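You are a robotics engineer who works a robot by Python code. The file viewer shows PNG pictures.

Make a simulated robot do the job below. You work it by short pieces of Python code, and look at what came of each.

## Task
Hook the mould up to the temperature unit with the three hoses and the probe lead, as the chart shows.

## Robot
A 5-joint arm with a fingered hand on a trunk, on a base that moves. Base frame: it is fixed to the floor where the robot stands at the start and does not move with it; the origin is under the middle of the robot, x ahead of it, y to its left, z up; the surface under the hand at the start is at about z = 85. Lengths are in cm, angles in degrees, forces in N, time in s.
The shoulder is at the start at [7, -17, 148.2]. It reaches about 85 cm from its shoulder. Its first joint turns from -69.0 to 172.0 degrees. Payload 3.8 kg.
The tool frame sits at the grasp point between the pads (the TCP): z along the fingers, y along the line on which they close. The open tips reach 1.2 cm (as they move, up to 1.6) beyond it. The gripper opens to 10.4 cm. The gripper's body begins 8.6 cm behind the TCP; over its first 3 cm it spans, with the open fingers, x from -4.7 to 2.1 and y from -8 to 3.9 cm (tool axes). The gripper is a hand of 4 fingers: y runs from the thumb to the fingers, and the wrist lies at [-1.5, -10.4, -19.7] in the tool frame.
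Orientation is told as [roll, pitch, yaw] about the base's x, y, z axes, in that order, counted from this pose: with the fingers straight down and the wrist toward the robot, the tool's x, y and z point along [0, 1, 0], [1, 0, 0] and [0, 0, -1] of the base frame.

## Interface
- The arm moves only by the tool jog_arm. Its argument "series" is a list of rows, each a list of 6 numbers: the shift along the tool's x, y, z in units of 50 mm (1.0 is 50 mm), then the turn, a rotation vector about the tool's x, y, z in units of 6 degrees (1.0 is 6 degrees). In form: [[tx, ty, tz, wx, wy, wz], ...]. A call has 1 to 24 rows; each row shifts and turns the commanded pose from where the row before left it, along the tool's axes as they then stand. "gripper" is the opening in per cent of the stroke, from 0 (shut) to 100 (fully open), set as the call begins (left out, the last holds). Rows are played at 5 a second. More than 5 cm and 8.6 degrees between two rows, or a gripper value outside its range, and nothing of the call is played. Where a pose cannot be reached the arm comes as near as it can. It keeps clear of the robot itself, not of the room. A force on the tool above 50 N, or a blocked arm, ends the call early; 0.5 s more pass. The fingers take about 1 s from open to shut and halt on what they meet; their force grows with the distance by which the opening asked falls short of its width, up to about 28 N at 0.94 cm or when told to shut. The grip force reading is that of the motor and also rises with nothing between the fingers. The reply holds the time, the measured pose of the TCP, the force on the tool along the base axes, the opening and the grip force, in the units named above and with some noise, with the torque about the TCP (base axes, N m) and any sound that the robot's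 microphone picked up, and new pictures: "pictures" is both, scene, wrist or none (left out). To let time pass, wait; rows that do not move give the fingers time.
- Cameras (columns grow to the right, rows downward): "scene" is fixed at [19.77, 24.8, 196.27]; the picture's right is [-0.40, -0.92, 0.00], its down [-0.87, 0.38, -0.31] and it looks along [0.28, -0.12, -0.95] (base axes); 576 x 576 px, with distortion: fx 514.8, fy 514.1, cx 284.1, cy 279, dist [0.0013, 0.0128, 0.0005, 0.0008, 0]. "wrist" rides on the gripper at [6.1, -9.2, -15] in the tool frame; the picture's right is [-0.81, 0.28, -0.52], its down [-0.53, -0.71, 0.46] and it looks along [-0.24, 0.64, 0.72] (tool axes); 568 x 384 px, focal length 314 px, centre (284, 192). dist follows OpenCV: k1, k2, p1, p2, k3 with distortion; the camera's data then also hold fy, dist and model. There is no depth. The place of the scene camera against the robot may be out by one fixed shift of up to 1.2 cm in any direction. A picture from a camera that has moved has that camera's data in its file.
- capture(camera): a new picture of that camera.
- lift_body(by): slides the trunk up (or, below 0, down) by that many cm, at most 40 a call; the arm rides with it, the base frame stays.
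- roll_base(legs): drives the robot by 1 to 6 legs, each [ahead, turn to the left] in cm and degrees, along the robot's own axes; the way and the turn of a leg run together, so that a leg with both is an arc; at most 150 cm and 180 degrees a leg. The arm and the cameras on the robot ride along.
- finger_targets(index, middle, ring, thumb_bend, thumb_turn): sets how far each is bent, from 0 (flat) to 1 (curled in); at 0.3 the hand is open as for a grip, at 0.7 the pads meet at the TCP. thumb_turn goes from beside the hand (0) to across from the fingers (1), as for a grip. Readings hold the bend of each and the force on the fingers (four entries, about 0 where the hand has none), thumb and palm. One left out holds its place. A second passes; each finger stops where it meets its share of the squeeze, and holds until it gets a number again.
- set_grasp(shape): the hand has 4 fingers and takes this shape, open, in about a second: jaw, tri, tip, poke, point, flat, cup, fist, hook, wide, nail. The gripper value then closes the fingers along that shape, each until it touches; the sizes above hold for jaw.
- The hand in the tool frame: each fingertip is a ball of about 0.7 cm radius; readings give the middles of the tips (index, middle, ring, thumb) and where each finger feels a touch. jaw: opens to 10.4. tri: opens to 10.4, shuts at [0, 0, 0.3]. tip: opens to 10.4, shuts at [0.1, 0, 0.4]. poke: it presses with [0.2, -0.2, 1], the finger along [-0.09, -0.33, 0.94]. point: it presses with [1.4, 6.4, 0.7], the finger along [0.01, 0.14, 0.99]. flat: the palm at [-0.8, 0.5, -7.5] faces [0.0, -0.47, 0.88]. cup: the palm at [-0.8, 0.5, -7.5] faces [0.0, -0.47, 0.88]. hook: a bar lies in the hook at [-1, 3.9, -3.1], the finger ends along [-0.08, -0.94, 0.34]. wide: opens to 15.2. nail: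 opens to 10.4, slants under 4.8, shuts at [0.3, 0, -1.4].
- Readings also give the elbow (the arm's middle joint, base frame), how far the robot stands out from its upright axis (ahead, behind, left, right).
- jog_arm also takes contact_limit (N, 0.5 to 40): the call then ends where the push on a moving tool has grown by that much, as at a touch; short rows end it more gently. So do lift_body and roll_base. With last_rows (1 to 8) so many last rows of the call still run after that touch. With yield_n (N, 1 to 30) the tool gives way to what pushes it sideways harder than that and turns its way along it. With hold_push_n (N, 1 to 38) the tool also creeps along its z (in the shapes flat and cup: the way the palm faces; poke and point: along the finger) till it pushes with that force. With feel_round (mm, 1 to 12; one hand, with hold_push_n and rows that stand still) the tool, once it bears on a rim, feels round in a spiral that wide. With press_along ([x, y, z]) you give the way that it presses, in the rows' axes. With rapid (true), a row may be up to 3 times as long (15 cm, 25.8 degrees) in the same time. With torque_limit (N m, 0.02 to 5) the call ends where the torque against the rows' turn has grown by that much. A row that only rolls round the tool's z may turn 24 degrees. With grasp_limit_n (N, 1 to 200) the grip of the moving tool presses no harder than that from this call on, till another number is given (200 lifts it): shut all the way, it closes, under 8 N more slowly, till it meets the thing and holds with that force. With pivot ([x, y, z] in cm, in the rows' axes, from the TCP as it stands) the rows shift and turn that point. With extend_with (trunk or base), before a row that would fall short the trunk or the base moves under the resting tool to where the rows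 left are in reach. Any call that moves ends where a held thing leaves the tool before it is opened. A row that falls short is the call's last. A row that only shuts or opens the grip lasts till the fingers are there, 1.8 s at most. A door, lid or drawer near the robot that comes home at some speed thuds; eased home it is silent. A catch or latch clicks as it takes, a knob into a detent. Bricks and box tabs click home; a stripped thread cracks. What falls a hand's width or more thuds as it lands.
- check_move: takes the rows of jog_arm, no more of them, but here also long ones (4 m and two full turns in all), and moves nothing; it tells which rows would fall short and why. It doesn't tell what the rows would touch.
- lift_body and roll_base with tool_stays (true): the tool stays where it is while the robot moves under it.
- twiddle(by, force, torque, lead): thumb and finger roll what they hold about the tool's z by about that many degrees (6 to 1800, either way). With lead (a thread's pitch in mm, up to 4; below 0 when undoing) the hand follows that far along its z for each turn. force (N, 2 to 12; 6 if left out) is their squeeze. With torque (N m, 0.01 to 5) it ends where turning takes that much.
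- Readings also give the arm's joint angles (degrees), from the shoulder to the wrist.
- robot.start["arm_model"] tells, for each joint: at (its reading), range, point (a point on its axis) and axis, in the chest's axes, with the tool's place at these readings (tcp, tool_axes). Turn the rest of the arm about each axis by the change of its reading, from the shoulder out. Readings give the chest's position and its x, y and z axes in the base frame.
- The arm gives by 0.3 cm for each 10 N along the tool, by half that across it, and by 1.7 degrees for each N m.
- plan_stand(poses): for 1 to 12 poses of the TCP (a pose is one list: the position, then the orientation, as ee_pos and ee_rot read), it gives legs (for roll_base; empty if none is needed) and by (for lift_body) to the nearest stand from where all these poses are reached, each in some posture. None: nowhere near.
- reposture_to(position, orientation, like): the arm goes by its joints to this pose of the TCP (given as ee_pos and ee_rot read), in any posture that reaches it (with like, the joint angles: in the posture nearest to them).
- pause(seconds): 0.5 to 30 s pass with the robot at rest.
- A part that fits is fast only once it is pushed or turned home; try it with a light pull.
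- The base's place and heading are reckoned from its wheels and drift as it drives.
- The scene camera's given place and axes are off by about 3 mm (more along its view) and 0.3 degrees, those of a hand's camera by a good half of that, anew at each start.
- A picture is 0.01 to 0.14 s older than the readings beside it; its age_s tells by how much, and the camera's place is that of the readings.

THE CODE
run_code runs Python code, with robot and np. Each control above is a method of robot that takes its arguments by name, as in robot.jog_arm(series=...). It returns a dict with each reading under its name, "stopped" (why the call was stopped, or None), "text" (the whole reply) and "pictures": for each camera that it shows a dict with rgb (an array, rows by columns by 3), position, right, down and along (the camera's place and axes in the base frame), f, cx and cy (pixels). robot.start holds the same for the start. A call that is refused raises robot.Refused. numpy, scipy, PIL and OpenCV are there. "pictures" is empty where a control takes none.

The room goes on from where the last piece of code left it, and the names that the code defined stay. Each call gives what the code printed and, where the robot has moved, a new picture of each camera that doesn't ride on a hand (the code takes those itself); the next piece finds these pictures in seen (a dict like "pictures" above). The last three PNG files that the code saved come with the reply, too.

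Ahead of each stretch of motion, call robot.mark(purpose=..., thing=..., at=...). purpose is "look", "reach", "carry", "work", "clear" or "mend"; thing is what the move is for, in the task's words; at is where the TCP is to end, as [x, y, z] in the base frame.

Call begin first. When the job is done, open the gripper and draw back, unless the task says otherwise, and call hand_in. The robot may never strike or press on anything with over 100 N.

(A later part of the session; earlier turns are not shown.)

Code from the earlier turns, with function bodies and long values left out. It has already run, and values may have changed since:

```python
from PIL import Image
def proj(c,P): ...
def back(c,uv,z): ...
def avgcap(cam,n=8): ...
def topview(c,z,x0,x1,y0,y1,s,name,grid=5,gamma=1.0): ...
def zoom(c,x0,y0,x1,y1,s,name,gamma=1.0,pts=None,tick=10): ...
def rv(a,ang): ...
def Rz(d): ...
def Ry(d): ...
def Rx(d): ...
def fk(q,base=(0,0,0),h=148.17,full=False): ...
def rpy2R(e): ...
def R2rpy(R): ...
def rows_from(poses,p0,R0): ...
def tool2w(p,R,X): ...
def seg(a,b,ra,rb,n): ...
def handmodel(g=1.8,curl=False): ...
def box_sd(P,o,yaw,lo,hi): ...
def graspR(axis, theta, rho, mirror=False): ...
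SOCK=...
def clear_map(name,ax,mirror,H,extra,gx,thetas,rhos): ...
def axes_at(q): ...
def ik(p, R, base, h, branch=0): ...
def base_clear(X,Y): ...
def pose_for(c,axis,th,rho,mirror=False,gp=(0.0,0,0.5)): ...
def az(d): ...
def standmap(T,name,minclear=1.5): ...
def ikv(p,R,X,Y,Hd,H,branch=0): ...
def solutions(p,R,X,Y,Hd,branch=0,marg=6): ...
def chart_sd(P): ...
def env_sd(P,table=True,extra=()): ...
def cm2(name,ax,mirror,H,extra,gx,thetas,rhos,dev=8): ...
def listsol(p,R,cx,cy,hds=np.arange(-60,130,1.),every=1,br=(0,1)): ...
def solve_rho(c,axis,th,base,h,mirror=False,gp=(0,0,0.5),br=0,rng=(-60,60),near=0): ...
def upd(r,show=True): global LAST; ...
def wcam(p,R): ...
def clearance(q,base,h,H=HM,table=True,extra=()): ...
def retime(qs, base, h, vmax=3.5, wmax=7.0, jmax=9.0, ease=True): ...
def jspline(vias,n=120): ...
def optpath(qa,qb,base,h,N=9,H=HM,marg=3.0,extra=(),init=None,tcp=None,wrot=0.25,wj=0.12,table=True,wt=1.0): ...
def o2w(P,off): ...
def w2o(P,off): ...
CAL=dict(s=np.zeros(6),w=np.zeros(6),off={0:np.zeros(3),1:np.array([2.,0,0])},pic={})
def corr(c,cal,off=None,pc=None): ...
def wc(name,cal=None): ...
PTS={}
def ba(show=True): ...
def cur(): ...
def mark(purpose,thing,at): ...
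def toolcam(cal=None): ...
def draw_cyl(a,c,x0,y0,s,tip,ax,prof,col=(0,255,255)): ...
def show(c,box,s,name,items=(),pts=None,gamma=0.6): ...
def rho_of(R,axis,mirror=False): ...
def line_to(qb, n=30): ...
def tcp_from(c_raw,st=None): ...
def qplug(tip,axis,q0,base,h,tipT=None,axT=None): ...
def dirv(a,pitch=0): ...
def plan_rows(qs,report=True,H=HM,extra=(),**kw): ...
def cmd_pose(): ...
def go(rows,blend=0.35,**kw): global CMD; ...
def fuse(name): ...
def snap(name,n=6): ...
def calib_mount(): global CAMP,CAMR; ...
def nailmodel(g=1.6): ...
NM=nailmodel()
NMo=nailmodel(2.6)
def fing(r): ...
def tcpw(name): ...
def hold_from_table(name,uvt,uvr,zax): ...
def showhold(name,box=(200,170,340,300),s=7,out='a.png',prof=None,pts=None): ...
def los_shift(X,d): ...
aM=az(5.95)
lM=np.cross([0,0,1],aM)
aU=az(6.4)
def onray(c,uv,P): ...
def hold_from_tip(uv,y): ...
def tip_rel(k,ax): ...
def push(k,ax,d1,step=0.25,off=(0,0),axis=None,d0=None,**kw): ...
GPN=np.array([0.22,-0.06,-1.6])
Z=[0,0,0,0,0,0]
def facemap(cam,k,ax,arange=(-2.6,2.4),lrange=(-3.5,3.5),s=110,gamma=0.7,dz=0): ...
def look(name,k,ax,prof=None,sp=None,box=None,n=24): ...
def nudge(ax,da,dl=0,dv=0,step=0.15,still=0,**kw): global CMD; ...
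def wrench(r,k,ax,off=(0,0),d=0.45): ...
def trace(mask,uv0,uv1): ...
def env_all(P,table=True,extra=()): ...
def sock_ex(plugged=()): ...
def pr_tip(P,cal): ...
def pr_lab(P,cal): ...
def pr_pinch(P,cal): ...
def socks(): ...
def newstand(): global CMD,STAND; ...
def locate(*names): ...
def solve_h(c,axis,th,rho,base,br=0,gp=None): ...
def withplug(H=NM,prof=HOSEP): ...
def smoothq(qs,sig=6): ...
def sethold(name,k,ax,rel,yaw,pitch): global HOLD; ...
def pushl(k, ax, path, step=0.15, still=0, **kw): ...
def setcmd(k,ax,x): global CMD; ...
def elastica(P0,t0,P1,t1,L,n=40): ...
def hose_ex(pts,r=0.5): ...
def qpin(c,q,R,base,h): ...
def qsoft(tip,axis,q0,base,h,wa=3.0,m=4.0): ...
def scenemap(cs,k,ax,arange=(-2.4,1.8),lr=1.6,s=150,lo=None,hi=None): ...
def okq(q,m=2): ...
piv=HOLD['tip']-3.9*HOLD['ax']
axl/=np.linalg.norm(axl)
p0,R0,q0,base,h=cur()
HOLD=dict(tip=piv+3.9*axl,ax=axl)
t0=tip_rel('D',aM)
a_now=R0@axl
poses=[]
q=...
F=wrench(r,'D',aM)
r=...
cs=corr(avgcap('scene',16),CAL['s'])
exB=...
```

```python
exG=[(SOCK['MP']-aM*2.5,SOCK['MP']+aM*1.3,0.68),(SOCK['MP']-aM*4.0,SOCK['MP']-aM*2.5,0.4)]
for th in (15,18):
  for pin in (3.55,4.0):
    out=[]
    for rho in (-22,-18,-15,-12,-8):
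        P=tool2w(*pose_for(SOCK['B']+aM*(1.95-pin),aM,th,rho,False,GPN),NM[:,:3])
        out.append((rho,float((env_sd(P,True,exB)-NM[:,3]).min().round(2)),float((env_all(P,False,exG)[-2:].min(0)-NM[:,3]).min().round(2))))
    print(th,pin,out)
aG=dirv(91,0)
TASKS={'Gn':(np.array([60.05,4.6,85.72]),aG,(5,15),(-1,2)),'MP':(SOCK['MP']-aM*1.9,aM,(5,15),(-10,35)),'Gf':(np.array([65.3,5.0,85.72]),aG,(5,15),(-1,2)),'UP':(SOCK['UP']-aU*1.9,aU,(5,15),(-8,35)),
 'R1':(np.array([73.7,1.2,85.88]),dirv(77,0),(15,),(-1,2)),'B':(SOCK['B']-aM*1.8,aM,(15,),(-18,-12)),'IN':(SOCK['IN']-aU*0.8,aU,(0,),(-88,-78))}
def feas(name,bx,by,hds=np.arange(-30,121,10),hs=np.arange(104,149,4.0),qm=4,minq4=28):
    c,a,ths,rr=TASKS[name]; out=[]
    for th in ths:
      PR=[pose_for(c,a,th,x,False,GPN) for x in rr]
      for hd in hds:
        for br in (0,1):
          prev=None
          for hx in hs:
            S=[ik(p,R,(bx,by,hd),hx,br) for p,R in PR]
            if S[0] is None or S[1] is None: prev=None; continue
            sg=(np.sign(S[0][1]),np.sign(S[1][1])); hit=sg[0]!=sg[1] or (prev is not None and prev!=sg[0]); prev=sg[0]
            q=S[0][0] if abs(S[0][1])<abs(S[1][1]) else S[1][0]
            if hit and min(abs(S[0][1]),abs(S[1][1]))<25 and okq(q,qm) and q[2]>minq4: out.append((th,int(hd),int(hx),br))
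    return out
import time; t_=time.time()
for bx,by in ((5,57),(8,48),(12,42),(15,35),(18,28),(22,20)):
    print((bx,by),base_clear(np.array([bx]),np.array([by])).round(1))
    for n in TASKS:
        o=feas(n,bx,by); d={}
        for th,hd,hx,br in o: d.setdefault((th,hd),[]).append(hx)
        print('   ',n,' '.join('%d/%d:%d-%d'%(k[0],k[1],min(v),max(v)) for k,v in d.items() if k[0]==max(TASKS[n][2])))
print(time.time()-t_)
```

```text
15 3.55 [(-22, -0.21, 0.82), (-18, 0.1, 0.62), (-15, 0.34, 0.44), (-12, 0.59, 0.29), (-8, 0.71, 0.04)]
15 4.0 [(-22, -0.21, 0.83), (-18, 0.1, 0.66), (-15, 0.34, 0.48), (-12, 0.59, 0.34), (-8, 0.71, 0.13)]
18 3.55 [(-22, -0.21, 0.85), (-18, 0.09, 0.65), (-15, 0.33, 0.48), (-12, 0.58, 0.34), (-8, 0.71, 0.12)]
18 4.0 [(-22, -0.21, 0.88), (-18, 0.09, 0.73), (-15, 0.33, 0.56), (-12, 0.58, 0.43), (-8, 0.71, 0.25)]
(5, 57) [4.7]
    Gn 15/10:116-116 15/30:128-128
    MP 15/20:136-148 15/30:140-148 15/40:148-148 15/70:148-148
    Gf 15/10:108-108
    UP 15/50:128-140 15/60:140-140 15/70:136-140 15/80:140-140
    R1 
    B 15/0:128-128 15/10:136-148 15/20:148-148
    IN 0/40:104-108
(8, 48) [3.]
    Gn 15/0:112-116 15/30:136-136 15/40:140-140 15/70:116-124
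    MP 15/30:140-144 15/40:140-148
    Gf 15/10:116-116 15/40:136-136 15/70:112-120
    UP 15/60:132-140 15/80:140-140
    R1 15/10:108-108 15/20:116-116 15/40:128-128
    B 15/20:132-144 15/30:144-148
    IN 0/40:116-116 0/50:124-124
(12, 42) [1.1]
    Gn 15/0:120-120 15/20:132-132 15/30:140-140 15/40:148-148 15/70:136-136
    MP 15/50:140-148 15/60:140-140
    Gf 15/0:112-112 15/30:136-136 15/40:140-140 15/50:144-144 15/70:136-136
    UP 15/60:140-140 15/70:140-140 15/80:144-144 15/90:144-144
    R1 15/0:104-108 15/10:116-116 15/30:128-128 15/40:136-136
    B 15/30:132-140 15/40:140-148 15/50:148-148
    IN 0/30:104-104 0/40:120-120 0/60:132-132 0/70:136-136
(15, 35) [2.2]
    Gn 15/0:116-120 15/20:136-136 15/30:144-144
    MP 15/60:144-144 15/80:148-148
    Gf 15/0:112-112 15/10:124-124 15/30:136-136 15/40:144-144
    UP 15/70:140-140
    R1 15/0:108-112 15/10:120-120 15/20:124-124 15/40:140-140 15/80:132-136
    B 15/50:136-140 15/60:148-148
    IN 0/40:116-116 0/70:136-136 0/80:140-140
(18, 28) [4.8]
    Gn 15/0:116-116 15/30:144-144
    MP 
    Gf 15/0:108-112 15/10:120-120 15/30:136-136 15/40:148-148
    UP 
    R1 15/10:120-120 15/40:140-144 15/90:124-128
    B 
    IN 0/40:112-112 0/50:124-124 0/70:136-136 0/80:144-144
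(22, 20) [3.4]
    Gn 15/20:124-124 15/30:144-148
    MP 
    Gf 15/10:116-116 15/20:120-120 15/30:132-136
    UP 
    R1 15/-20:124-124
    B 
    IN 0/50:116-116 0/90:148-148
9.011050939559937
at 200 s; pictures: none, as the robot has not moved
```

```python
def rho_tab(c,a,th,bxy,hds,hs,rng=(-40,50),near=0,br=0,extra=()):
    for hd in hds:
        row=[]
        for hx in hs:
            s=solve_rho(c,a,th,(bxy[0],bxy[1],hd),hx,gp=GPN,rng=rng,near=near,br=br)
            if s is None or not okq(s[1],2): row.append('%22s'%'-'); continue
            row.append('%5.1f q4=%3d q7=%4d a%2d'%(s[0],s[1][2],s[1][4],clearance(s[1],(bxy[0],bxy[1],hd),hx,NM)[1]))
        print('  hd%3d'%hd,' | '.join(row))
bxy=(12,40); print(base_clear(np.array([12.]),np.array([40.])))
for n,th,hds,hs in (('Gn',12,(25,35,45,55),(136,142,148)),('MP',12,(35,45,55),(136,142,148)),('Gf',12,(35,45,55,65),(136,142,148)),('UP',12,(55,65,75,85),(132,138,144)),('R1',15,(30,40,50,60),(128,134,140)),('B',15,(25,35,45,55),(134,141,148))):
    print(n,hs); rho_tab(TASKS[n][0],TASKS[n][1],th,bxy,hds,hs)
```

```text
[2.01]
Gn (136, 142, 148)
  hd 25   1.4 q4= 85 q7=  92 a10 |  11.2 q4= 70 q7=  71 a11 |  20.1 q4= 41 q7=  55 a 9
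  hd 35                      - |  -1.2 q4= 69 q7=  89 a10 |   7.1 q4= 47 q7=  71 a11
  hd 45                      - | -10.6 q4= 64 q7= 103 a 9 |  -1.4 q4= 43 q7=  84 a10
  hd 55                      - | -16.7 q4= 55 q7= 110 a 9 |  -7.0 q4= 33 q7=  92 a 9
MP (136, 142, 148)
  hd 35                      - | -18.9 q4=130 q7= 133 a11 | -22.0 q4=119 q7= 133 a12
  hd 45                      - |                      - | -14.6 q4=120 q7= 146 a11
  hd 55                      - |                      - |  -5.5 q4=119 q7= 156 a10
Gf (136, 142, 148)
  hd 35  -4.8 q4= 75 q7= 107 a 8 |   6.4 q4= 60 q7=  83 a 9 |  16.5 q4= 26 q7=  63 a 9
  hd 45                      - |  -3.5 q4= 56 q7=  98 a 8 |   6.8 q4= 25 q7=  76 a 8
  hd 55                      - | -10.3 q4= 47 q7= 106 a 7 |                      -
  hd 65                      - | -13.4 q4= 31 q7= 110 a 7 |                      -
UP (132, 138, 144)
  hd 55                      - | -13.7 q4= 81 q7= 134 a 1 | -16.1 q4= 70 q7= 136 a 5
  hd 65                      - |  -0.7 q4= 78 q7= 139 a 2 |  -4.1 q4= 68 q7= 141 a 6
  hd 75                      - |                      - |   9.2 q4= 61 q7= 145 a 8
  hd 85                      - |                      - |  22.6 q4= 48 q7= 147 a10
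R1 (128, 134, 140)
  hd 30  -0.7 q4= 72 q7= 129 a10 |  12.9 q4= 64 q7=  95 a 9 |  18.0 q4= 45 q7=  77 a 8
  hd 40                      - |  -0.0 q4= 58 q7= 119 a 9 |   8.9 q4= 42 q7=  95 a 7
  hd 50                      - |  -9.0 q4= 46 q7= 130 a 9 |   2.4 q4= 31 q7= 107 a 7
  hd 60                      - | -11.6 q4= 30 q7= 131 a 7 |                      -
B (134, 141, 148)
  hd 25 -23.1 q4=130 q7= 123 a 8 | -25.9 q4=117 q7= 124 a 8 | -28.2 q4=102 q7= 123 a 8
  hd 35 -15.5 q4=131 q7= 137 a 7 | -19.9 q4=119 q7= 138 a 8 | -23.7 q4=105 q7= 136 a 8
  hd 45  -6.8 q4=132 q7= 150 a 6 | -13.1 q4=120 q7= 151 a 7 | -18.8 q4=106 q7= 149 a 8
  hd 55                      - |  -4.7 q4=119 q7= 161 a 6 | -12.6 q4=105 q7= 161 a 7
at 200 s; pictures: none, as the robot has not moved
```

```python
p0,R0,q0,base,h=cur(); bxy=base[:2]
for n in ('Gn','Gf'):
  for th in (5,10,15):
    print(n,th,[(hd,[(round(x,1),q.round(0).astype(int).tolist(),int(clearance(q,(bxy[0],bxy[1],hd),x,NM)[1])) for x,q in solve_h(TASKS[n][0],TASKS[n][1],th,0.3,(bxy[0],bxy[1],hd))]) for hd in (15,23,30,37,44)])
for n,th,hds,hs in (('MP',12,(23,30,37,44,52),(134,141,148)),('UP',12,(55,62,69,76),(134,141,148))):
    print(n,hs); rho_tab(TASKS[n][0],TASKS[n][1],th,bxy,hds,hs,rng=(-40,60))
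```

```text
Gn 5 [(15, []), (23, []), (30, [(128.7, [-51, 77, 48, 28, 103], 9)]), (37, [(130.8, [-49, 68, 36, 35, 100], 8)]), (44, [(131.2, [-46, 62, 21, 45, 98], 8)])]
Gn 10 [(15, []), (23, []), (30, [(127.1, [-50, 77, 43, 36, 105], 10)]), (37, [(128.8, [-48, 69, 31, 44, 103], 9)]), (44, [])]
Gn 15 [(15, []), (23, [(122.6, [-50, 86, 49, 39, 112], 11)]), (30, [(125.2, [-49, 77, 39, 44, 109], 10)]), (37, [(126.4, [-47, 70, 26, 52, 107], 10)]), (44, [])]
Gf 5 [(15, []), (23, []), (30, [(123.2, [-53, 85, 45, 32, 111], 5)]), (37, [(125.2, [-52, 76, 35, 37, 108], 5)]), (44, [(125.5, [-50, 70, 21, 46, 107], 4)])]
Gf 10 [(15, []), (23, []), (30, [(121.2, [-52, 85, 40, 40, 114], 6)]), (37, [(122.9, [-51, 77, 29, 46, 111], 5)]), (44, [])]
Gf 15 [(15, []), (23, []), (30, [(118.8, [-50, 85, 35, 48, 117], 7)]), (37, [(119.8, [-49, 78, 23, 56, 115], 6)]), (44, [])]
MP (134, 141, 148)
  hd 23                      - |  -3.1 q4=115 q7= 120 a10 |  -7.9 q4=103 q7= 120 a10
  hd 30                      - |   3.7 q4=116 q7= 130 a 9 |  -2.5 q4=104 q7= 130 a10
  hd 37                      - |  10.9 q4=116 q7= 140 a 9 |   3.3 q4=104 q7= 139 a 9
  hd 44                      - |  18.5 q4=114 q7= 148 a 9 |   9.6 q4=103 q7= 147 a 9
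  hd 52                      - |                      - |  17.3 q4=100 q7= 155 a 9
UP (134, 141, 148)
  hd 55   6.9 q4= 77 q7= 126 a 6 |   2.3 q4= 66 q7= 129 a 6 |  -3.2 q4= 49 q7= 130 a 6
  hd 62  16.8 q4= 75 q7= 131 a 7 |  10.9 q4= 63 q7= 133 a 8 |   4.2 q4= 46 q7= 134 a 7
  hd 69                      - |  19.8 q4= 58 q7= 137 a10 |  11.7 q4= 40 q7= 138 a 8
  hd 76                      - |  28.5 q4= 50 q7= 140 a11 |  18.5 q4= 30 q7= 141 a 9
at 200 s; pictures: none, as the robot has not moved
```

```python
cs=corr(avgcap('scene',30),CAL['s']); topview(cs,85.68,56,69,-2,11,70,'a.png',grid=1,gamma=0.8)
p0,R0,q0,base,h=cur(); bG=(base[0],base[1],35.0)
aG=dirv(91,0); tG=np.array([60.0,7.85,85.7]); cG=tG-aG*3.2
hG,qG=solve_h(cG,aG,10,0.3,bG)[0]; print(hG,qG)
exD2=hose_ex([SOCK['D']-aM*3.6,[47,16.5,89.3],[43,19,88.5]])
ex=sock_ex(('A','C','D','OUT'))+exD2+hose_ex([SOCK['C']-aM*3.6,[47.4,22.1,89.3],[44.6,23.7,88.8],[42.8,26.6,88.3]])
pin0=p0+R0@np.array(GPN)
qu=qpin(pin0+[0,0,2.6]-aM*0.8,q0,R0,base,h)
qs=optpath(qu,qG,base,h,N=11,H=NMo,marg=np.array([1.5,2,2.5,3,3,3,3,3,3,3,3]),extra=ex)
qs=smoothq(jspline(np.vstack([q0,(q0+qu)/2,qs[::10],qs[-1:]])),2)
rows,poses=plan_rows(qs,H=NMo,extra=ex,vmax=3.5)
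for p,R in poses: print((p+R@np.array(GPN)).round(1), (env_sd(tool2w(p,R,NMo[:,:3]),True,ex)-NMo[:,3]).min().round(1))
print(robot.check_move(series=rows)['text'][:400])
print([np.round(clearance(qG,(base[0],base[1],x),h,NMo,extra=ex),1) for x in (23,29,35)],[np.round(clearance(qG,bG,x,NMo,False,extra=ex),1) for x in (140,134,hG)])
```

```text
128.5081215517368 [-48.95  71.01  35.26  41.06 103.55]
rows 16 max [0.27 0.35 0.38 0.35 0.26 1.06] hand clear 0.4 at 0 arm 6.9
[52.9 16.4 90.6] 0.4
[52.3 15.2 92.4] 1.3
[52.2 13.5 93.1] 1.7
[52.2 11.9 93.8] 2.8
[52.  10.1 94.4] 4.1
[51.9  8.3 95. ] 5.7
[51.7  6.7 95.6] 6.6
[51.5  5.1 96.4] 7.8
[51.3  3.5 97.2] 9.1
[51.   2.  98.1] 10.6
[50.7  0.5 99.1] 12.2
[ 50.2  -1.  100.4] 13.8
[ 49.6  -2.5 101.8] 15.2
[ 48.9  -4.  103.4] 16.7
[ 48.3  -5.1 104.7] 17.8
[ 48.   -5.6 105.4] 18.4
every row is in reach
fingertips at the last pose, as now bent (base frame): [[48.3, -5.3, 105.1], [46.5, -6.9, 109.4], [46.0, -8.6, 109.8], [45.7, -5.1, 105.5]]
[array([18.5, 30.7]), array([12.2, 25.1]), array([ 6.8, 20.3])] [array([ 6.2, 14.3]), array([ 6.2, 11.3]), array([5.9, 9.7])]
at 200 s; pictures: scene, a.png
```

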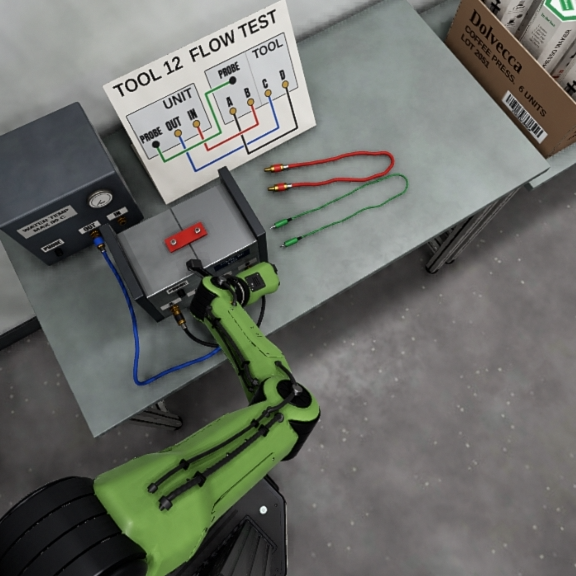

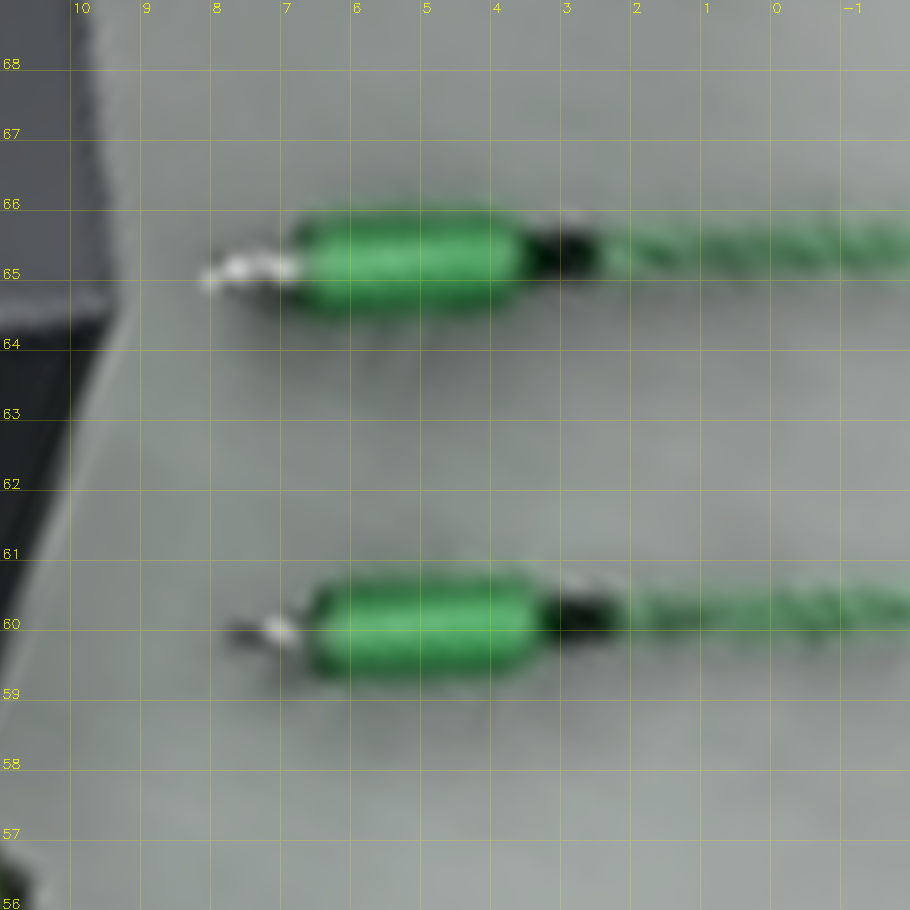

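```python
aG=dirv(93,0); tG=np.array([59.9,7.8,85.7]); cG=tG-aG*3.2
hG,qG=solve_h(cG,aG,10,0.3,bG)[0]; print(hG,qG)
qu=qpin(pin0+[0,0,3.3]-aM*0.8,q0,R0,base,h)
qs=optpath(qu,qG,base,h,N=11,H=NMo,marg=np.array([1.5,2,2.5,3,3,3,3,3,3,3,3]),extra=ex)
qs=smoothq(jspline(np.vstack([q0,(q0+qu)/2,qs[::10],qs[-1:]])),1.5)
rows,poses=plan_rows(qs,H=NMo,extra=ex,vmax=3.5)
print([(p+R@np.array(GPN)).round(1).tolist() for p,R in poses[:3]])
mark('clear','black hose plug in port D',poses[1][0])
r=go([Z,Z]+rows[:2],gripper=23)
mark('reach','probe lead, near plug',fk(qG,bG,hG)[0])
r=go(rows[2:],gripper=19)
r=upd(robot.roll_base(legs=[[0,12]])); newstand()
r=upd(robot.lift_body(by=-(h-hG)+5.5)); CMD=None
c=snap('g1'); Image.fromarray(c['rgb']).resize((1136,768),Image.LANCZOS).save('a.png')
p0,R0,q0,base,h=cur(); print(base,h,p0+R0@np.array(GPN),cG)
```

```text
127.82028064324972 [-49.16  71.56  34.12  43.51 102.57]
rows 16 max [0.27 0.35 0.42 0.36 0.32 1.11] hand clear 0.5 at 0 arm 6.9
[[53.0, 16.4, 90.7], [52.2, 15.4, 92.8], [52.3, 13.9, 93.1]]
t 202.4 stop None pos [51.1, 15.39, 91.25] rot [9.4, -3.6, -82.0] F [0.1, -0.2, 0.0] gap 2.42 gf 0.0
   q [-19.9, 42.7, 82.6, -70.1, 120.3] base [4.06, 56.98, 23.0] chest [3.61, 56.98, 148.16]
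   | joints allow a turn about the tool's z of: [0.0, 0.0]
   meas-cmd [ 0.06 -0.08  0.1 ] [-0.11 -0.4   0.11]
t 205.6 stop None pos [47.01, -5.31, 104.35] rot [9.7, -0.2, -8.7] F [-0.5, 0.2, 0.5] gap 1.95 gf 0.2
   q [-49.4, 71.9, 34.9, 42.7, 102.4] base [4.06, 56.99, 23.0] chest [3.58, 56.95, 148.16]
   | joints allow a turn about the tool's z of: [0.0, 0.0]
   meas-cmd [ 0.13  0.09 -0.15] [ 0.05 -0.23 -0.36]
t 206.9 stop None pos [59.17, 5.2, 104.36] rot [9.8, -0.2, 3.6] F [0.3, 0.1, 0.4] gap 1.95 gf 0.0
   q [-49.5, 71.9, 35.1, 42.6, 102.6] base [4.09, 57.26, 35.3] chest [3.57, 56.87, 148.18]
t 209.2 stop None pos [59.29, 5.36, 89.67] rot [9.7, -0.3, 3.5] F [-0.8, -0.1, -0.5] gap 1.95 gf 0.0
   q [-49.4, 71.9, 35.1, 42.5, 102.6] base [4.1, 57.27, 35.3] chest [3.58, 57.16, 133.46]
(np.float64(4.787768633292736), np.float64(56.89807412728452), np.float64(35.247811306212505)) 133.46 [60.46  5.08 91.28] [60.07  4.6  85.7 ]
at 209 s; pictures: scene, a.png
```

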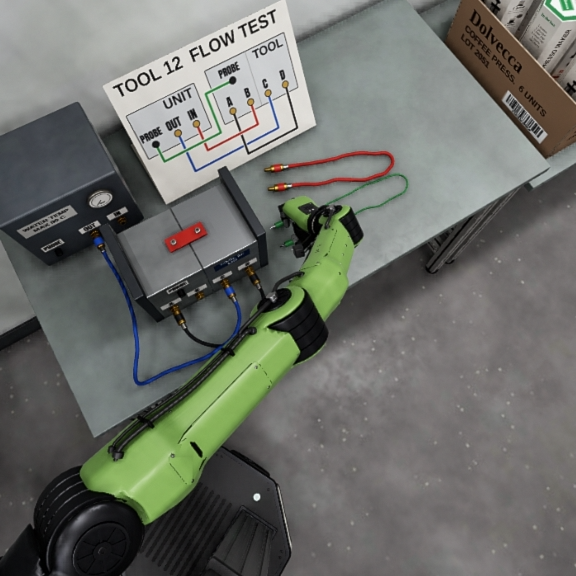

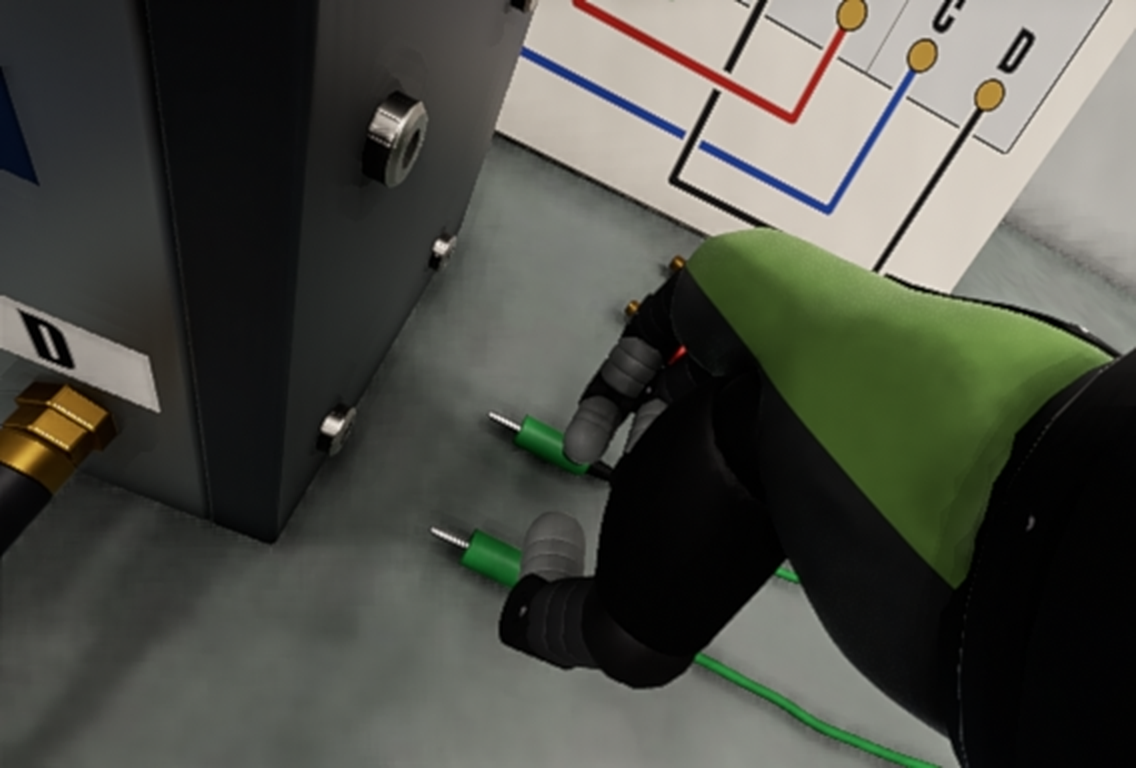

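```python
GRP=[(0,1.3,0.17),(1.3,4.5,0.66),(4.5,5.6,0.36)]
c=wc('g1'); show(c,(205,195,315,305),9,'a.png',[(tG,aG,GRP),(np.array([65.1,8.05,85.7]),aG,GRP)],gamma=0.6)
ks=['Dtr','R1t','R2t']; zoom(c,0,130,160,290,6,'b.png',0.55,[PTS[k] for k in ks]); print({k:u.round(1).tolist() for k,u in zip(ks,proj(c,[PTS[k] for k in ks]))})
```

```text
{'Dtr': [75.9, 182.7], 'R1t': [316.9, 155.0], 'R2t': [338.3, 131.9]}
at 209 s; pictures: a.png, b.png
```

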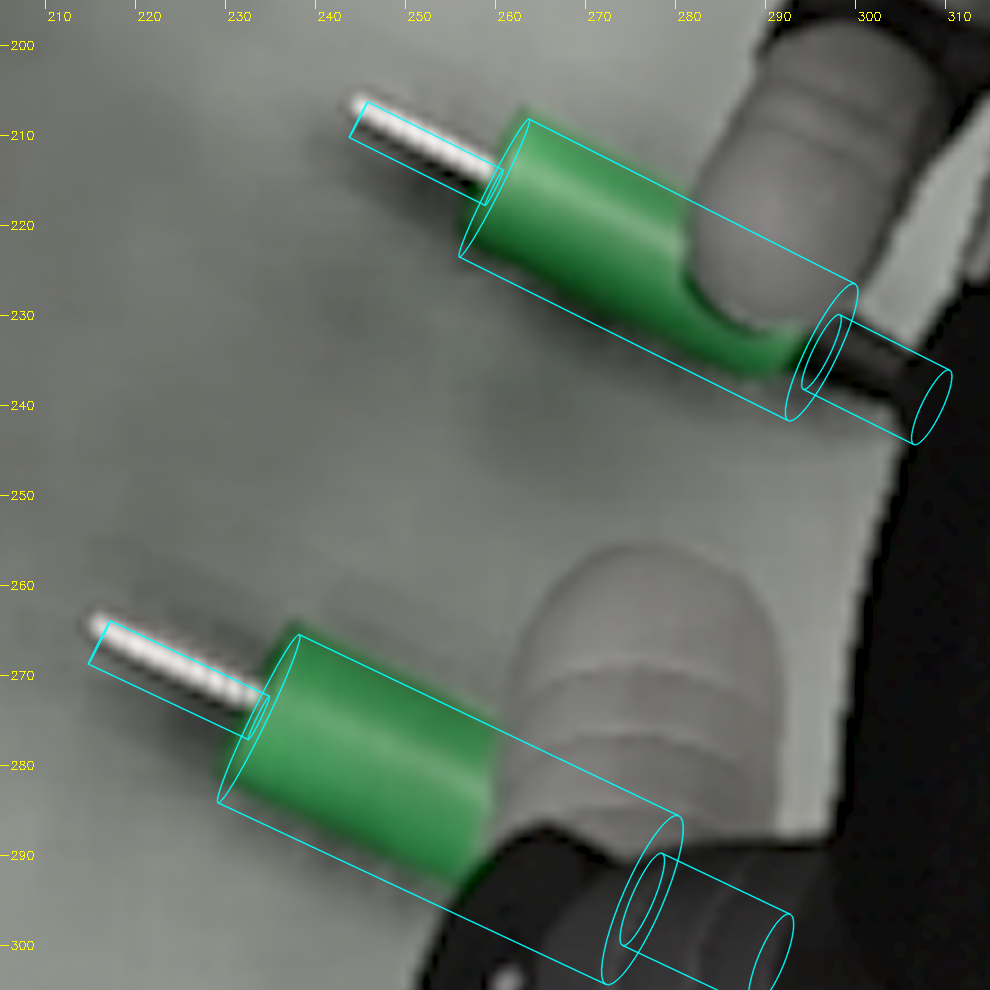

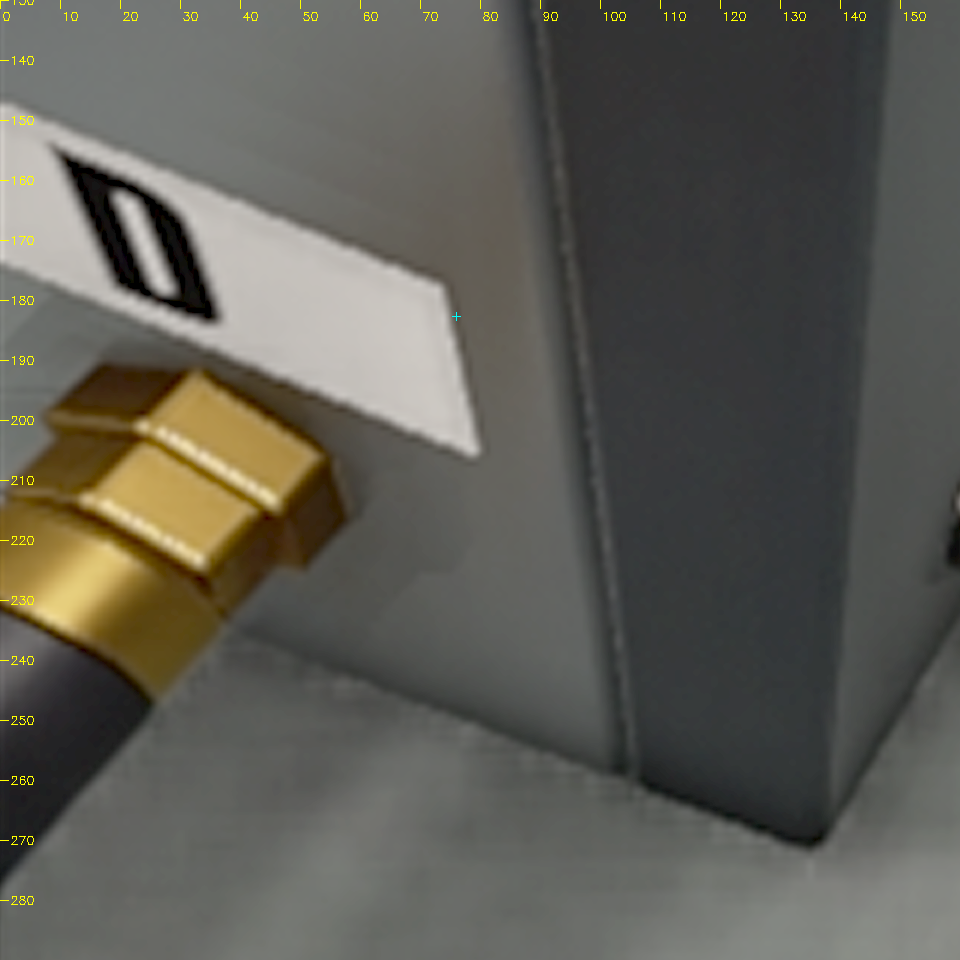

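```python
GRP=[(0,1.3,0.17),(1.3,4.3,0.65),(4.3,5.5,0.33)]
pk=back(c,[(215.8,265.3),(233.6,273.7)],85.68); tG=pk[0]; print(tG); cG=tG-aG*3.2; cG[2]=85.73
p0,R0,q0,base,h=cur(); hG,qG=solve_h(cG,aG,10,0.3,base)[0]; p,R=fk(qG,base,h); print(hG,qG,p-p0)
r=go(rows_from([(p,R)],p0,R0))
p0,R0,q0,base,h=cur(); d=p0+R0@np.array(GPN)-cG; print('pinch off',d)
assert np.hypot(d[0],d[1])<0.3
r=upd(robot.lift_body(by=-(d[2]+0.3),contact_limit=3)); CMD=None
p0,R0,q0,base,h=cur(); print('pinch',p0+R0@np.array(GPN))
r=upd(robot.jog_arm(series=[Z],gripper=0,grasp_limit_n=6,hold_push_n=3)); fing(r)
r=upd(robot.jog_arm(series=[Z,Z],grasp_limit_n=20)); fing(r); CMD=None
c=snap('g2'); show(c,(200,190,330,290),8,'a.png',[(tG,aG,GRP)],gamma=0.6)
```

```text
[59.97  7.84 85.68]
127.62670765919322 [-49.2   71.76  33.79  43.69 102.97] [-0.33 -0.43  0.3 ]
t 210.0 stop None pos [58.87, 4.79, 89.61] rot [10.1, -0.4, 3.0] F [-0.1, 0.8, 0.5] gap 1.95 gf 0.1
   q [-48.9, 71.4, 33.6, 43.9, 102.7] base [4.1, 57.27, 35.3] chest [3.77, 57.16, 133.36]
   | joints allow a turn about the tool's z of: [0.0, 0.0]
   meas-cmd [-0.09 -0.14 -0.36] [-0.08  0.1  -0.05]
pinch off [-0.09 -0.15  5.49]
t 214.1 stop the force on the tool changed by as much as was asked; the commanded pose is now the measured one pos [58.98, 4.76, 84.28] rot [10.1, -0.4, 3.0] F [-0.6, 0.9, 0.1] gap 1.95 gf 0.0
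   q [-49.0, 71.5, 33.5, 44.1, 102.8] base [4.1, 57.27, 35.3] chest [3.65, 57.01, 127.92]
pinch [60.15  4.46 85.89]
t 215.4 stop None pos [58.84, 4.75, 84.28] rot [10.1, -0.4, 3.0] F [-0.1, -1.4, 1.1] gap 0.86 gf 5.9
   q [-49.0, 71.4, 33.6, 44.0, 102.7] base [4.1, 57.27, 35.3] chest [3.65, 57.02, 127.92]
   | touch: [[0.32, 0.59, -1.31], -, -, [0.3, -0.74, -1.34]]
   | joints allow a turn about the tool's z of: [0.0, 0.0]
  ff [6.2, 0.0, 0.0, 0.1, 5.4, 0.0] tips [0.35, 1.03, -1.43] [0.24, -1.27, -1.61] touch [[0.32, 0.59, -1.31], None, None, [0.3, -0.74, -1.34]] bend [0.75, 0.96, 0.98, 0.5, 1.0]
t 216.3 stop None pos [58.84, 4.79, 84.31] rot [10.1, -0.4, 3.0] F [-0.1, 0.9, 1.6] gap 0.64 gf 19.9
   q [-49.0, 71.4, 33.6, 44.0, 102.7] base [4.1, 57.27, 35.3] chest [3.63, 57.05, 127.92]
   | mean force: [0.04, -0.01, 1.55]
   | touch: [[0.38, 0.53, -1.28], -, -, [0.2, -0.63, -1.32]]
   | joints allow a turn about the tool's z of: [0.0, 0.0]
  ff [17.9, 0.0, 0.0, 0.0, 18.2, 0.0] tips [0.46, 0.88, -1.44] [0.11, -1.15, -1.58] touch [[0.38, 0.53, -1.28], None, None, [0.2, -0.63, -1.32]] bend [0.75, 1.0, 1.0, 0.5, 1.0]
at 216 s; pictures: scene, a.png
```

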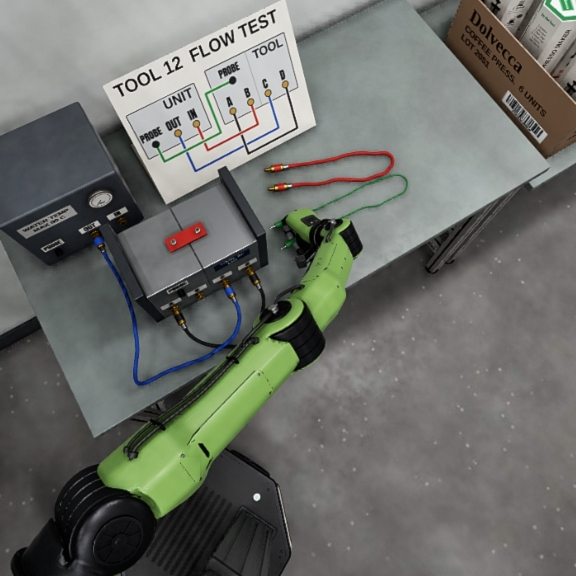

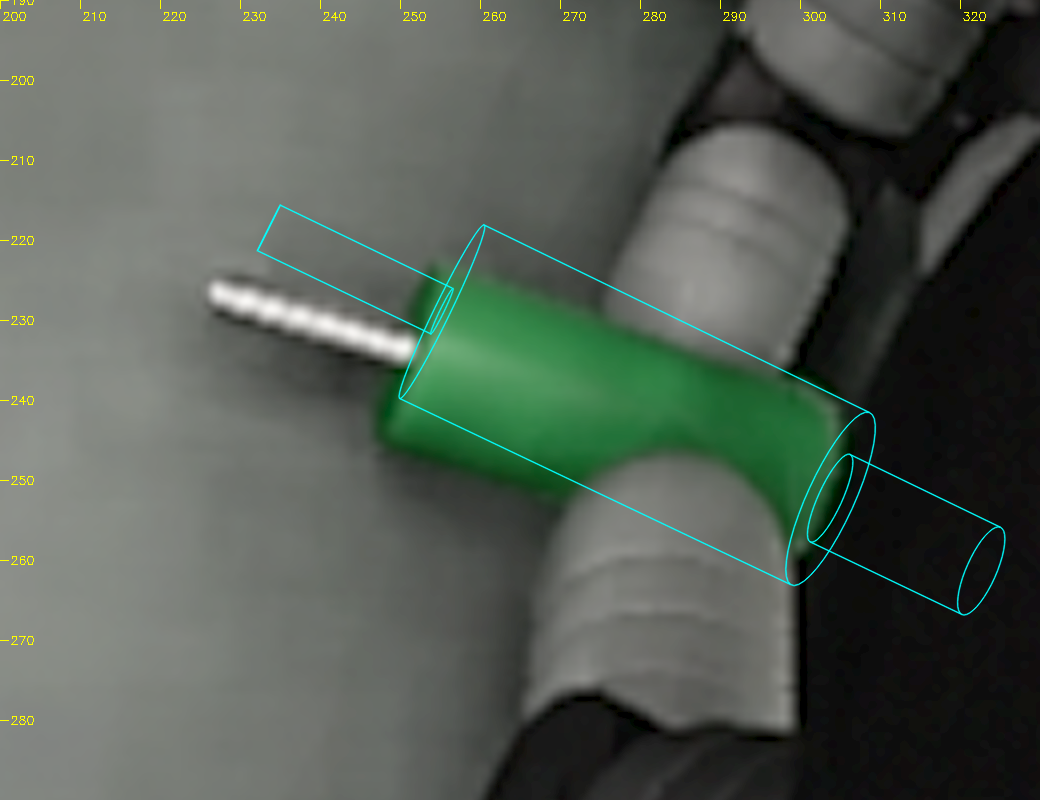

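```python
r=upd(robot.jog_arm(series=[Z,Z],grasp_limit_n=28)); fing(r); CMD=None
c=snap('g3'); show(c,(200,190,330,290),8,'a.png',[(tG,aG,GRP)],gamma=0.6)
```

```text
t 216.8 stop None pos [58.85, 4.76, 84.3] rot [10.1, -0.4, 3.0] F [0.1, 0.2, 1.2] gap 0.63 gf 28.0
   q [-49.0, 71.5, 33.6, 44.0, 102.7] base [4.1, 57.27, 35.3] chest [3.64, 57.03, 127.92]
   | mean force: [-0.44, 0.69, 2.18]
   | touch: [[0.34, 0.51, -1.3], -, -, [0.14, -0.75, -1.5]]
   | joints allow a turn about the tool's z of: [0.0, 0.0]
  ff [24.1, 0.0, 0.1, 0.0, 24.1, 0.0] tips [0.46, 0.88, -1.44] [0.26, -1.24, -1.59] touch [[0.34, 0.51, -1.3], None, None, [0.14, -0.75, -1.5]] bend [0.75, 1.0, 1.0, 0.5, 1.0]
at 217 s; pictures: scene, a.png
```

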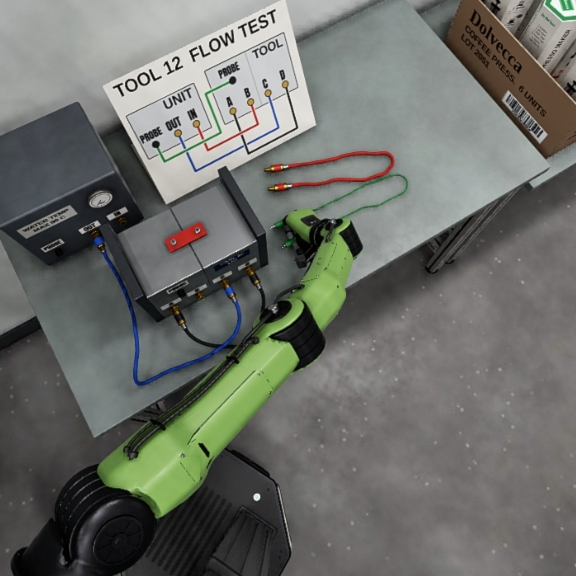

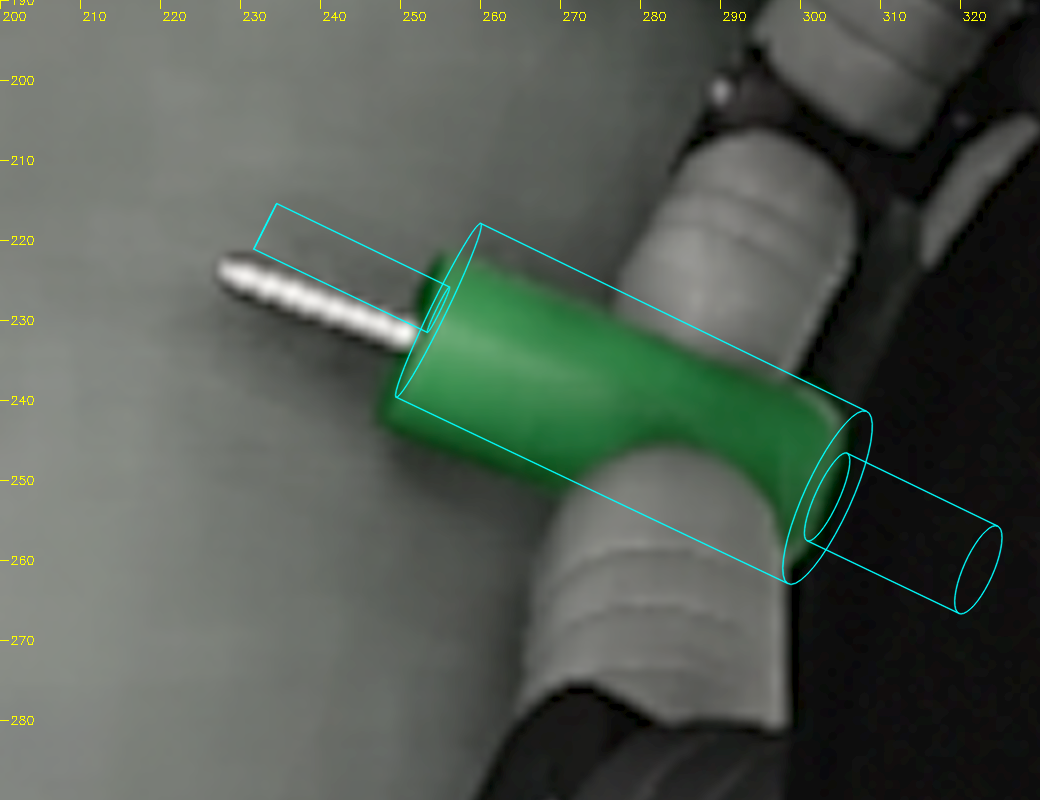

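```python
HOLD=hold_from_table('g3',(227.3,223.7),(302.3,249.3),85.7); print(HOLD)
mark('carry','probe lead, near plug to the mould\'s PROBE',SOCK['MP']-aM*4.3+[0,0,-1.2])
r=upd(robot.lift_body(by=12.5)); CMD=None; fing(r)
c=snap('g4'); showhold('g4',(200,190,330,290),8,'a.png',prof=GRP)
p0,R0,q0,base,h=cur(); HP=withplug(prof=GRP)
qm=qplug(SOCK['MP']+aM*1.3,aM,np.array([-45,55,116,-90,140.]),base,h); print(qm,rho_of(fk(qm,base,h)[1],aM),clearance(qm,base,h,NM,extra=ex))
qm0=qplug(SOCK['MP']-aM*3,aM,qm,base,h); print(qm0)
```

```text
{'tip': array([ 3.67, -0.48, -0.81]), 'ax': array([ 0.98, -0.14,  0.17])}
t 218.8 stop None pos [58.98, 4.85, 96.46] rot [10.3, -0.4, 3.1] F [-0.1, 0.1, 0.5] gap 0.59 gf 28.4
   q [-49.0, 71.5, 33.6, 44.0, 102.7] base [4.1, 57.27, 35.3] chest [3.74, 57.05, 140.35]
   | touch: [[0.32, 0.42, -1.27], -, -, [0.23, -0.71, -1.44]]
  ff [25.1, 0.0, 0.0, 0.0, 24.5, 0.0] tips [0.46, 0.88, -1.44] [0.26, -1.24, -1.59] touch [[0.32, 0.42, -1.27], None, None, [0.23, -0.71, -1.44]] bend [0.75, 1.0, 1.0, 0.5, 1.0]
qplug residual [ 0.06 -0.1  -0.34 -0.05  0.36  0.4 ]
[ -24.94   43.51  114.96 -114.    140.05] 11.362602471458569 (np.float64(1.7349744099932727), np.float64(8.684950615222526))
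qplug residual [ 0.   -0.1  -0.4  -0.06  0.43  0.5 ]
[ -32.89   43.63  121.42 -114.    145.64]
at 219 s; pictures: scene, a.png
```

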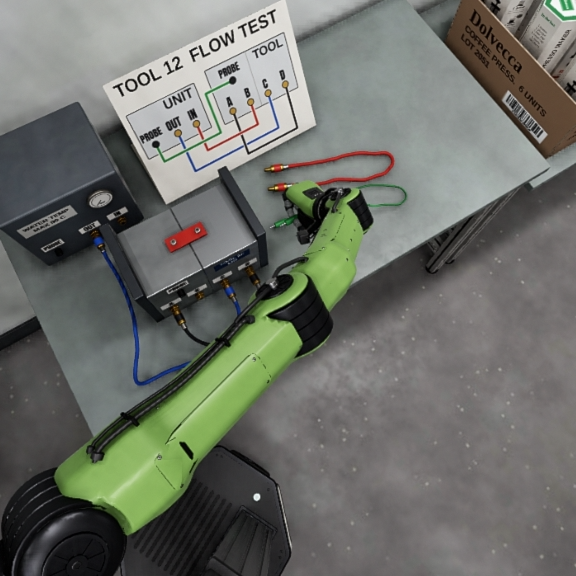

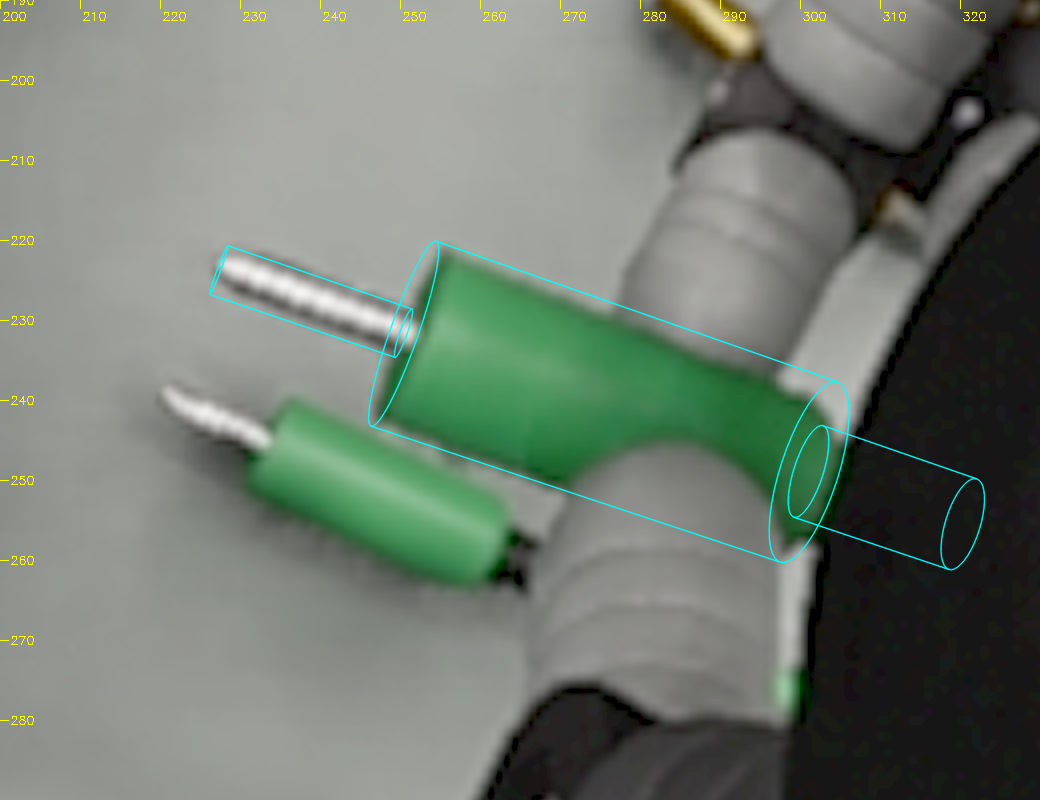

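```python
GRP=[(0,1.4,0.16),(1.4,4.3,0.61),(4.3,5.5,0.33)]; HP=withplug(prof=GRP)
r=upd(robot.lift_body(by=3.5)); CMD=None
p0,R0,q0,base,h=cur()
qa=qplug(SOCK['MP']-aM*3.0-lM*0.5+[0,0,0.3],dirv(9,0),np.array([-35,44,118,-105,145.]),base,h)
qb=qplug(SOCK['MP']-aM*1.0,aM,qa,base,h); print(qa,qb,rho_of(fk(qb,base,h)[1],aM))
qs=optpath(q0,qa,base,h,N=11,H=HP,marg=np.array([3,3,3,3,3,3,3,3,3,3,2.5]),extra=ex)
qs=smoothq(jspline(np.vstack([qs[::10],qs[-1:],qb])),3)
rows,poses=plan_rows(qs,H=HP,extra=ex,vmax=2.6,wmax=7.5)
for p,R in poses[::2]+poses[-2:]: print((p+R@HOLD['tip']).round(1),(R@HOLD['ax']).round(2),(env_sd(tool2w(p,R,HP[:,:3]),True,ex)-HP[:,3]).min().round(1))
```

```text
t 219.9 stop None pos [58.86, 4.85, 100.08] rot [10.3, -0.4, 3.1] F [-0.1, -1.3, -1.2] gap 0.59 gf 28.6
   q [-49.0, 71.4, 33.8, 43.7, 102.7] base [4.1, 57.27, 35.3] chest [3.75, 57.01, 143.94]
   | touch: [[0.3, 0.56, -1.33], -, -, [0.16, -0.69, -1.46]]
[ -33.42   42.24  116.86 -107.31  143.64] [ -27.56   40.35  113.03 -109.53  141.74] 8.62656878769012
rows 21 max [0.21 0.48 0.32 0.38 0.3  0.93] hand clear 1.0 at 20 arm 10.3
[ 59.4   8.  100.8] [-0.14  0.99 -0.01] 4.0
[58.6  8.2 97.3] [ 0.03  1.   -0.06] 3.8
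[57.4  8.4 94.5] [ 0.2   0.97 -0.14] 3.4
[56.1  8.9 92.6] [ 0.36  0.91 -0.21] 3.0
[54.9 10.1 91.8] [ 0.52  0.82 -0.24] 2.7
[53.8 12.5 92.2] [ 0.65  0.72 -0.23] 3.0
[53.2 16.6 93.5] [ 0.78  0.6  -0.17] 2.8
[52.5 21.  94.5] [ 0.87  0.48 -0.1 ] 3.6
[51.8 25.4 95.5] [ 0.94  0.34 -0.04] 3.9
[51.  29.7 96.5] [ 0.98  0.18 -0.01] 3.2
[52.8 31.3 96.5] [0.99 0.1  0.  ] 1.0
[52.  30.9 96.6] [0.99 0.13 0.  ] 1.9
[52.8 31.3 96.5] [0.99 0.1  0.  ] 1.0
at 220 s; pictures: scene
```

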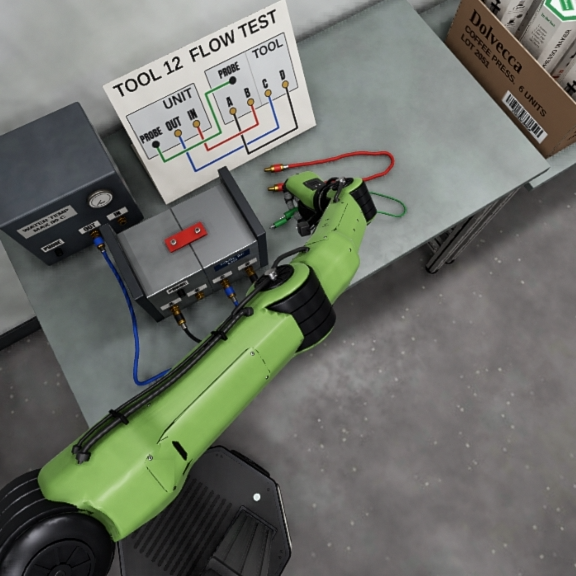

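```python
pa=fk(q0,base,h)[0]; pb=fk(qa,base,h)[0]; t=np.linspace(0,1,13)[1:-1,None]
mid=np.array([49,8,(pa[2]+pb[2])/2]); tcp=(1-t)**2*pa+2*t*(1-t)*mid+t**2*pb
qs=optpath(q0,qa,base,h,N=11,H=HP,marg=np.array([3,3,3,3,3,3,3,3,3,3,2.5]),extra=ex,tcp=tcp,wt=0.6)
qs=smoothq(jspline(np.vstack([qs[::10],qs[-1:],qb])),3)
rows,poses=plan_rows(qs,H=HP,extra=ex,vmax=2.6,wmax=7.5)
T=np.array([p+R@HOLD['tip'] for p,R in poses]); print(T[::2].round(1).tolist())
assert T[:,2].min()>95 and np.abs(rows).max()<1.4
r=go(rows); fing(r)
c,cs=look('g5','MP',aM,n=40)
```

```text
rows 23 max [0.2  0.49 0.27 0.36 0.41 0.88] hand clear 1.0 at 22 arm 9.6
[[59.5, 8.0, 101.0], [59.4, 8.0, 98.2], [59.0, 8.1, 95.8], [58.4, 8.2, 94.1], [57.3, 8.5, 93.2], [55.5, 9.7, 93.2], [53.8, 12.6, 94.1], [52.8, 16.9, 95.6], [52.2, 21.2, 96.5], [51.5, 25.5, 96.8], [51.1, 29.7, 96.7], [52.8, 31.3, 96.5]]
Traceback (most recent call last):
  File "code157", line 7, in <module>
    assert T[:,2].min()>95 and np.abs(rows).max()<1.4
           ^^^^^^^^^^^^^^^^^^^^^^^^^^^^^^^^^^^^^^^^^^
AssertionError
at 220 s; pictures: none, as the robot has not moved
```

```python
print(min((env_sd(tool2w(p,R,HP[:,:3]),True,ex)-HP[:,3]).min() for p,R in poses[:-2]))
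r=go(rows); fing(r)
c,cs=look('g5','MP',aM,n=40)
```

```text
2.473838989025774
t 225.0 stop None pos [48.33, 31.2, 95.1] rot [10.9, -7.2, -92.2] F [1.1, 0.2, -0.2] gap 0.54 gf 17.8
   q [-26.7, 40.1, 112.5, -110.0, 141.3] base [4.1, 57.27, 35.3] chest [3.7, 57.05, 143.99]
   | touch: [[0.39, 0.5, -1.3], -, -, [0.42, -0.76, -1.46]]
   | joints allow a turn about the tool's z of: [0.0, 0.0]
   meas-cmd [0.22 0.2  0.03] [-0.07 -0.2   0.23]
  ff [15.3, 0.1, 0.0, 0.0, 14.8, 0.1] tips [0.44, 0.94, -1.32] [0.42, -1.23, -1.65] touch [[0.39, 0.5, -1.3], None, None, [0.42, -0.76, -1.46]] bend [0.75, 1.0, 1.0, 0.5, 1.0]
model tip rel [-0.81  0.14 -0.01] wrist cam (a,l,v) [ 0.47 10.54 13.34] scene cam [-34.96  -3.49  98.97]
e_perp (l,v) 0.7844567875719163 -0.6201834796512637
at 225 s; pictures: scene, a.png
```

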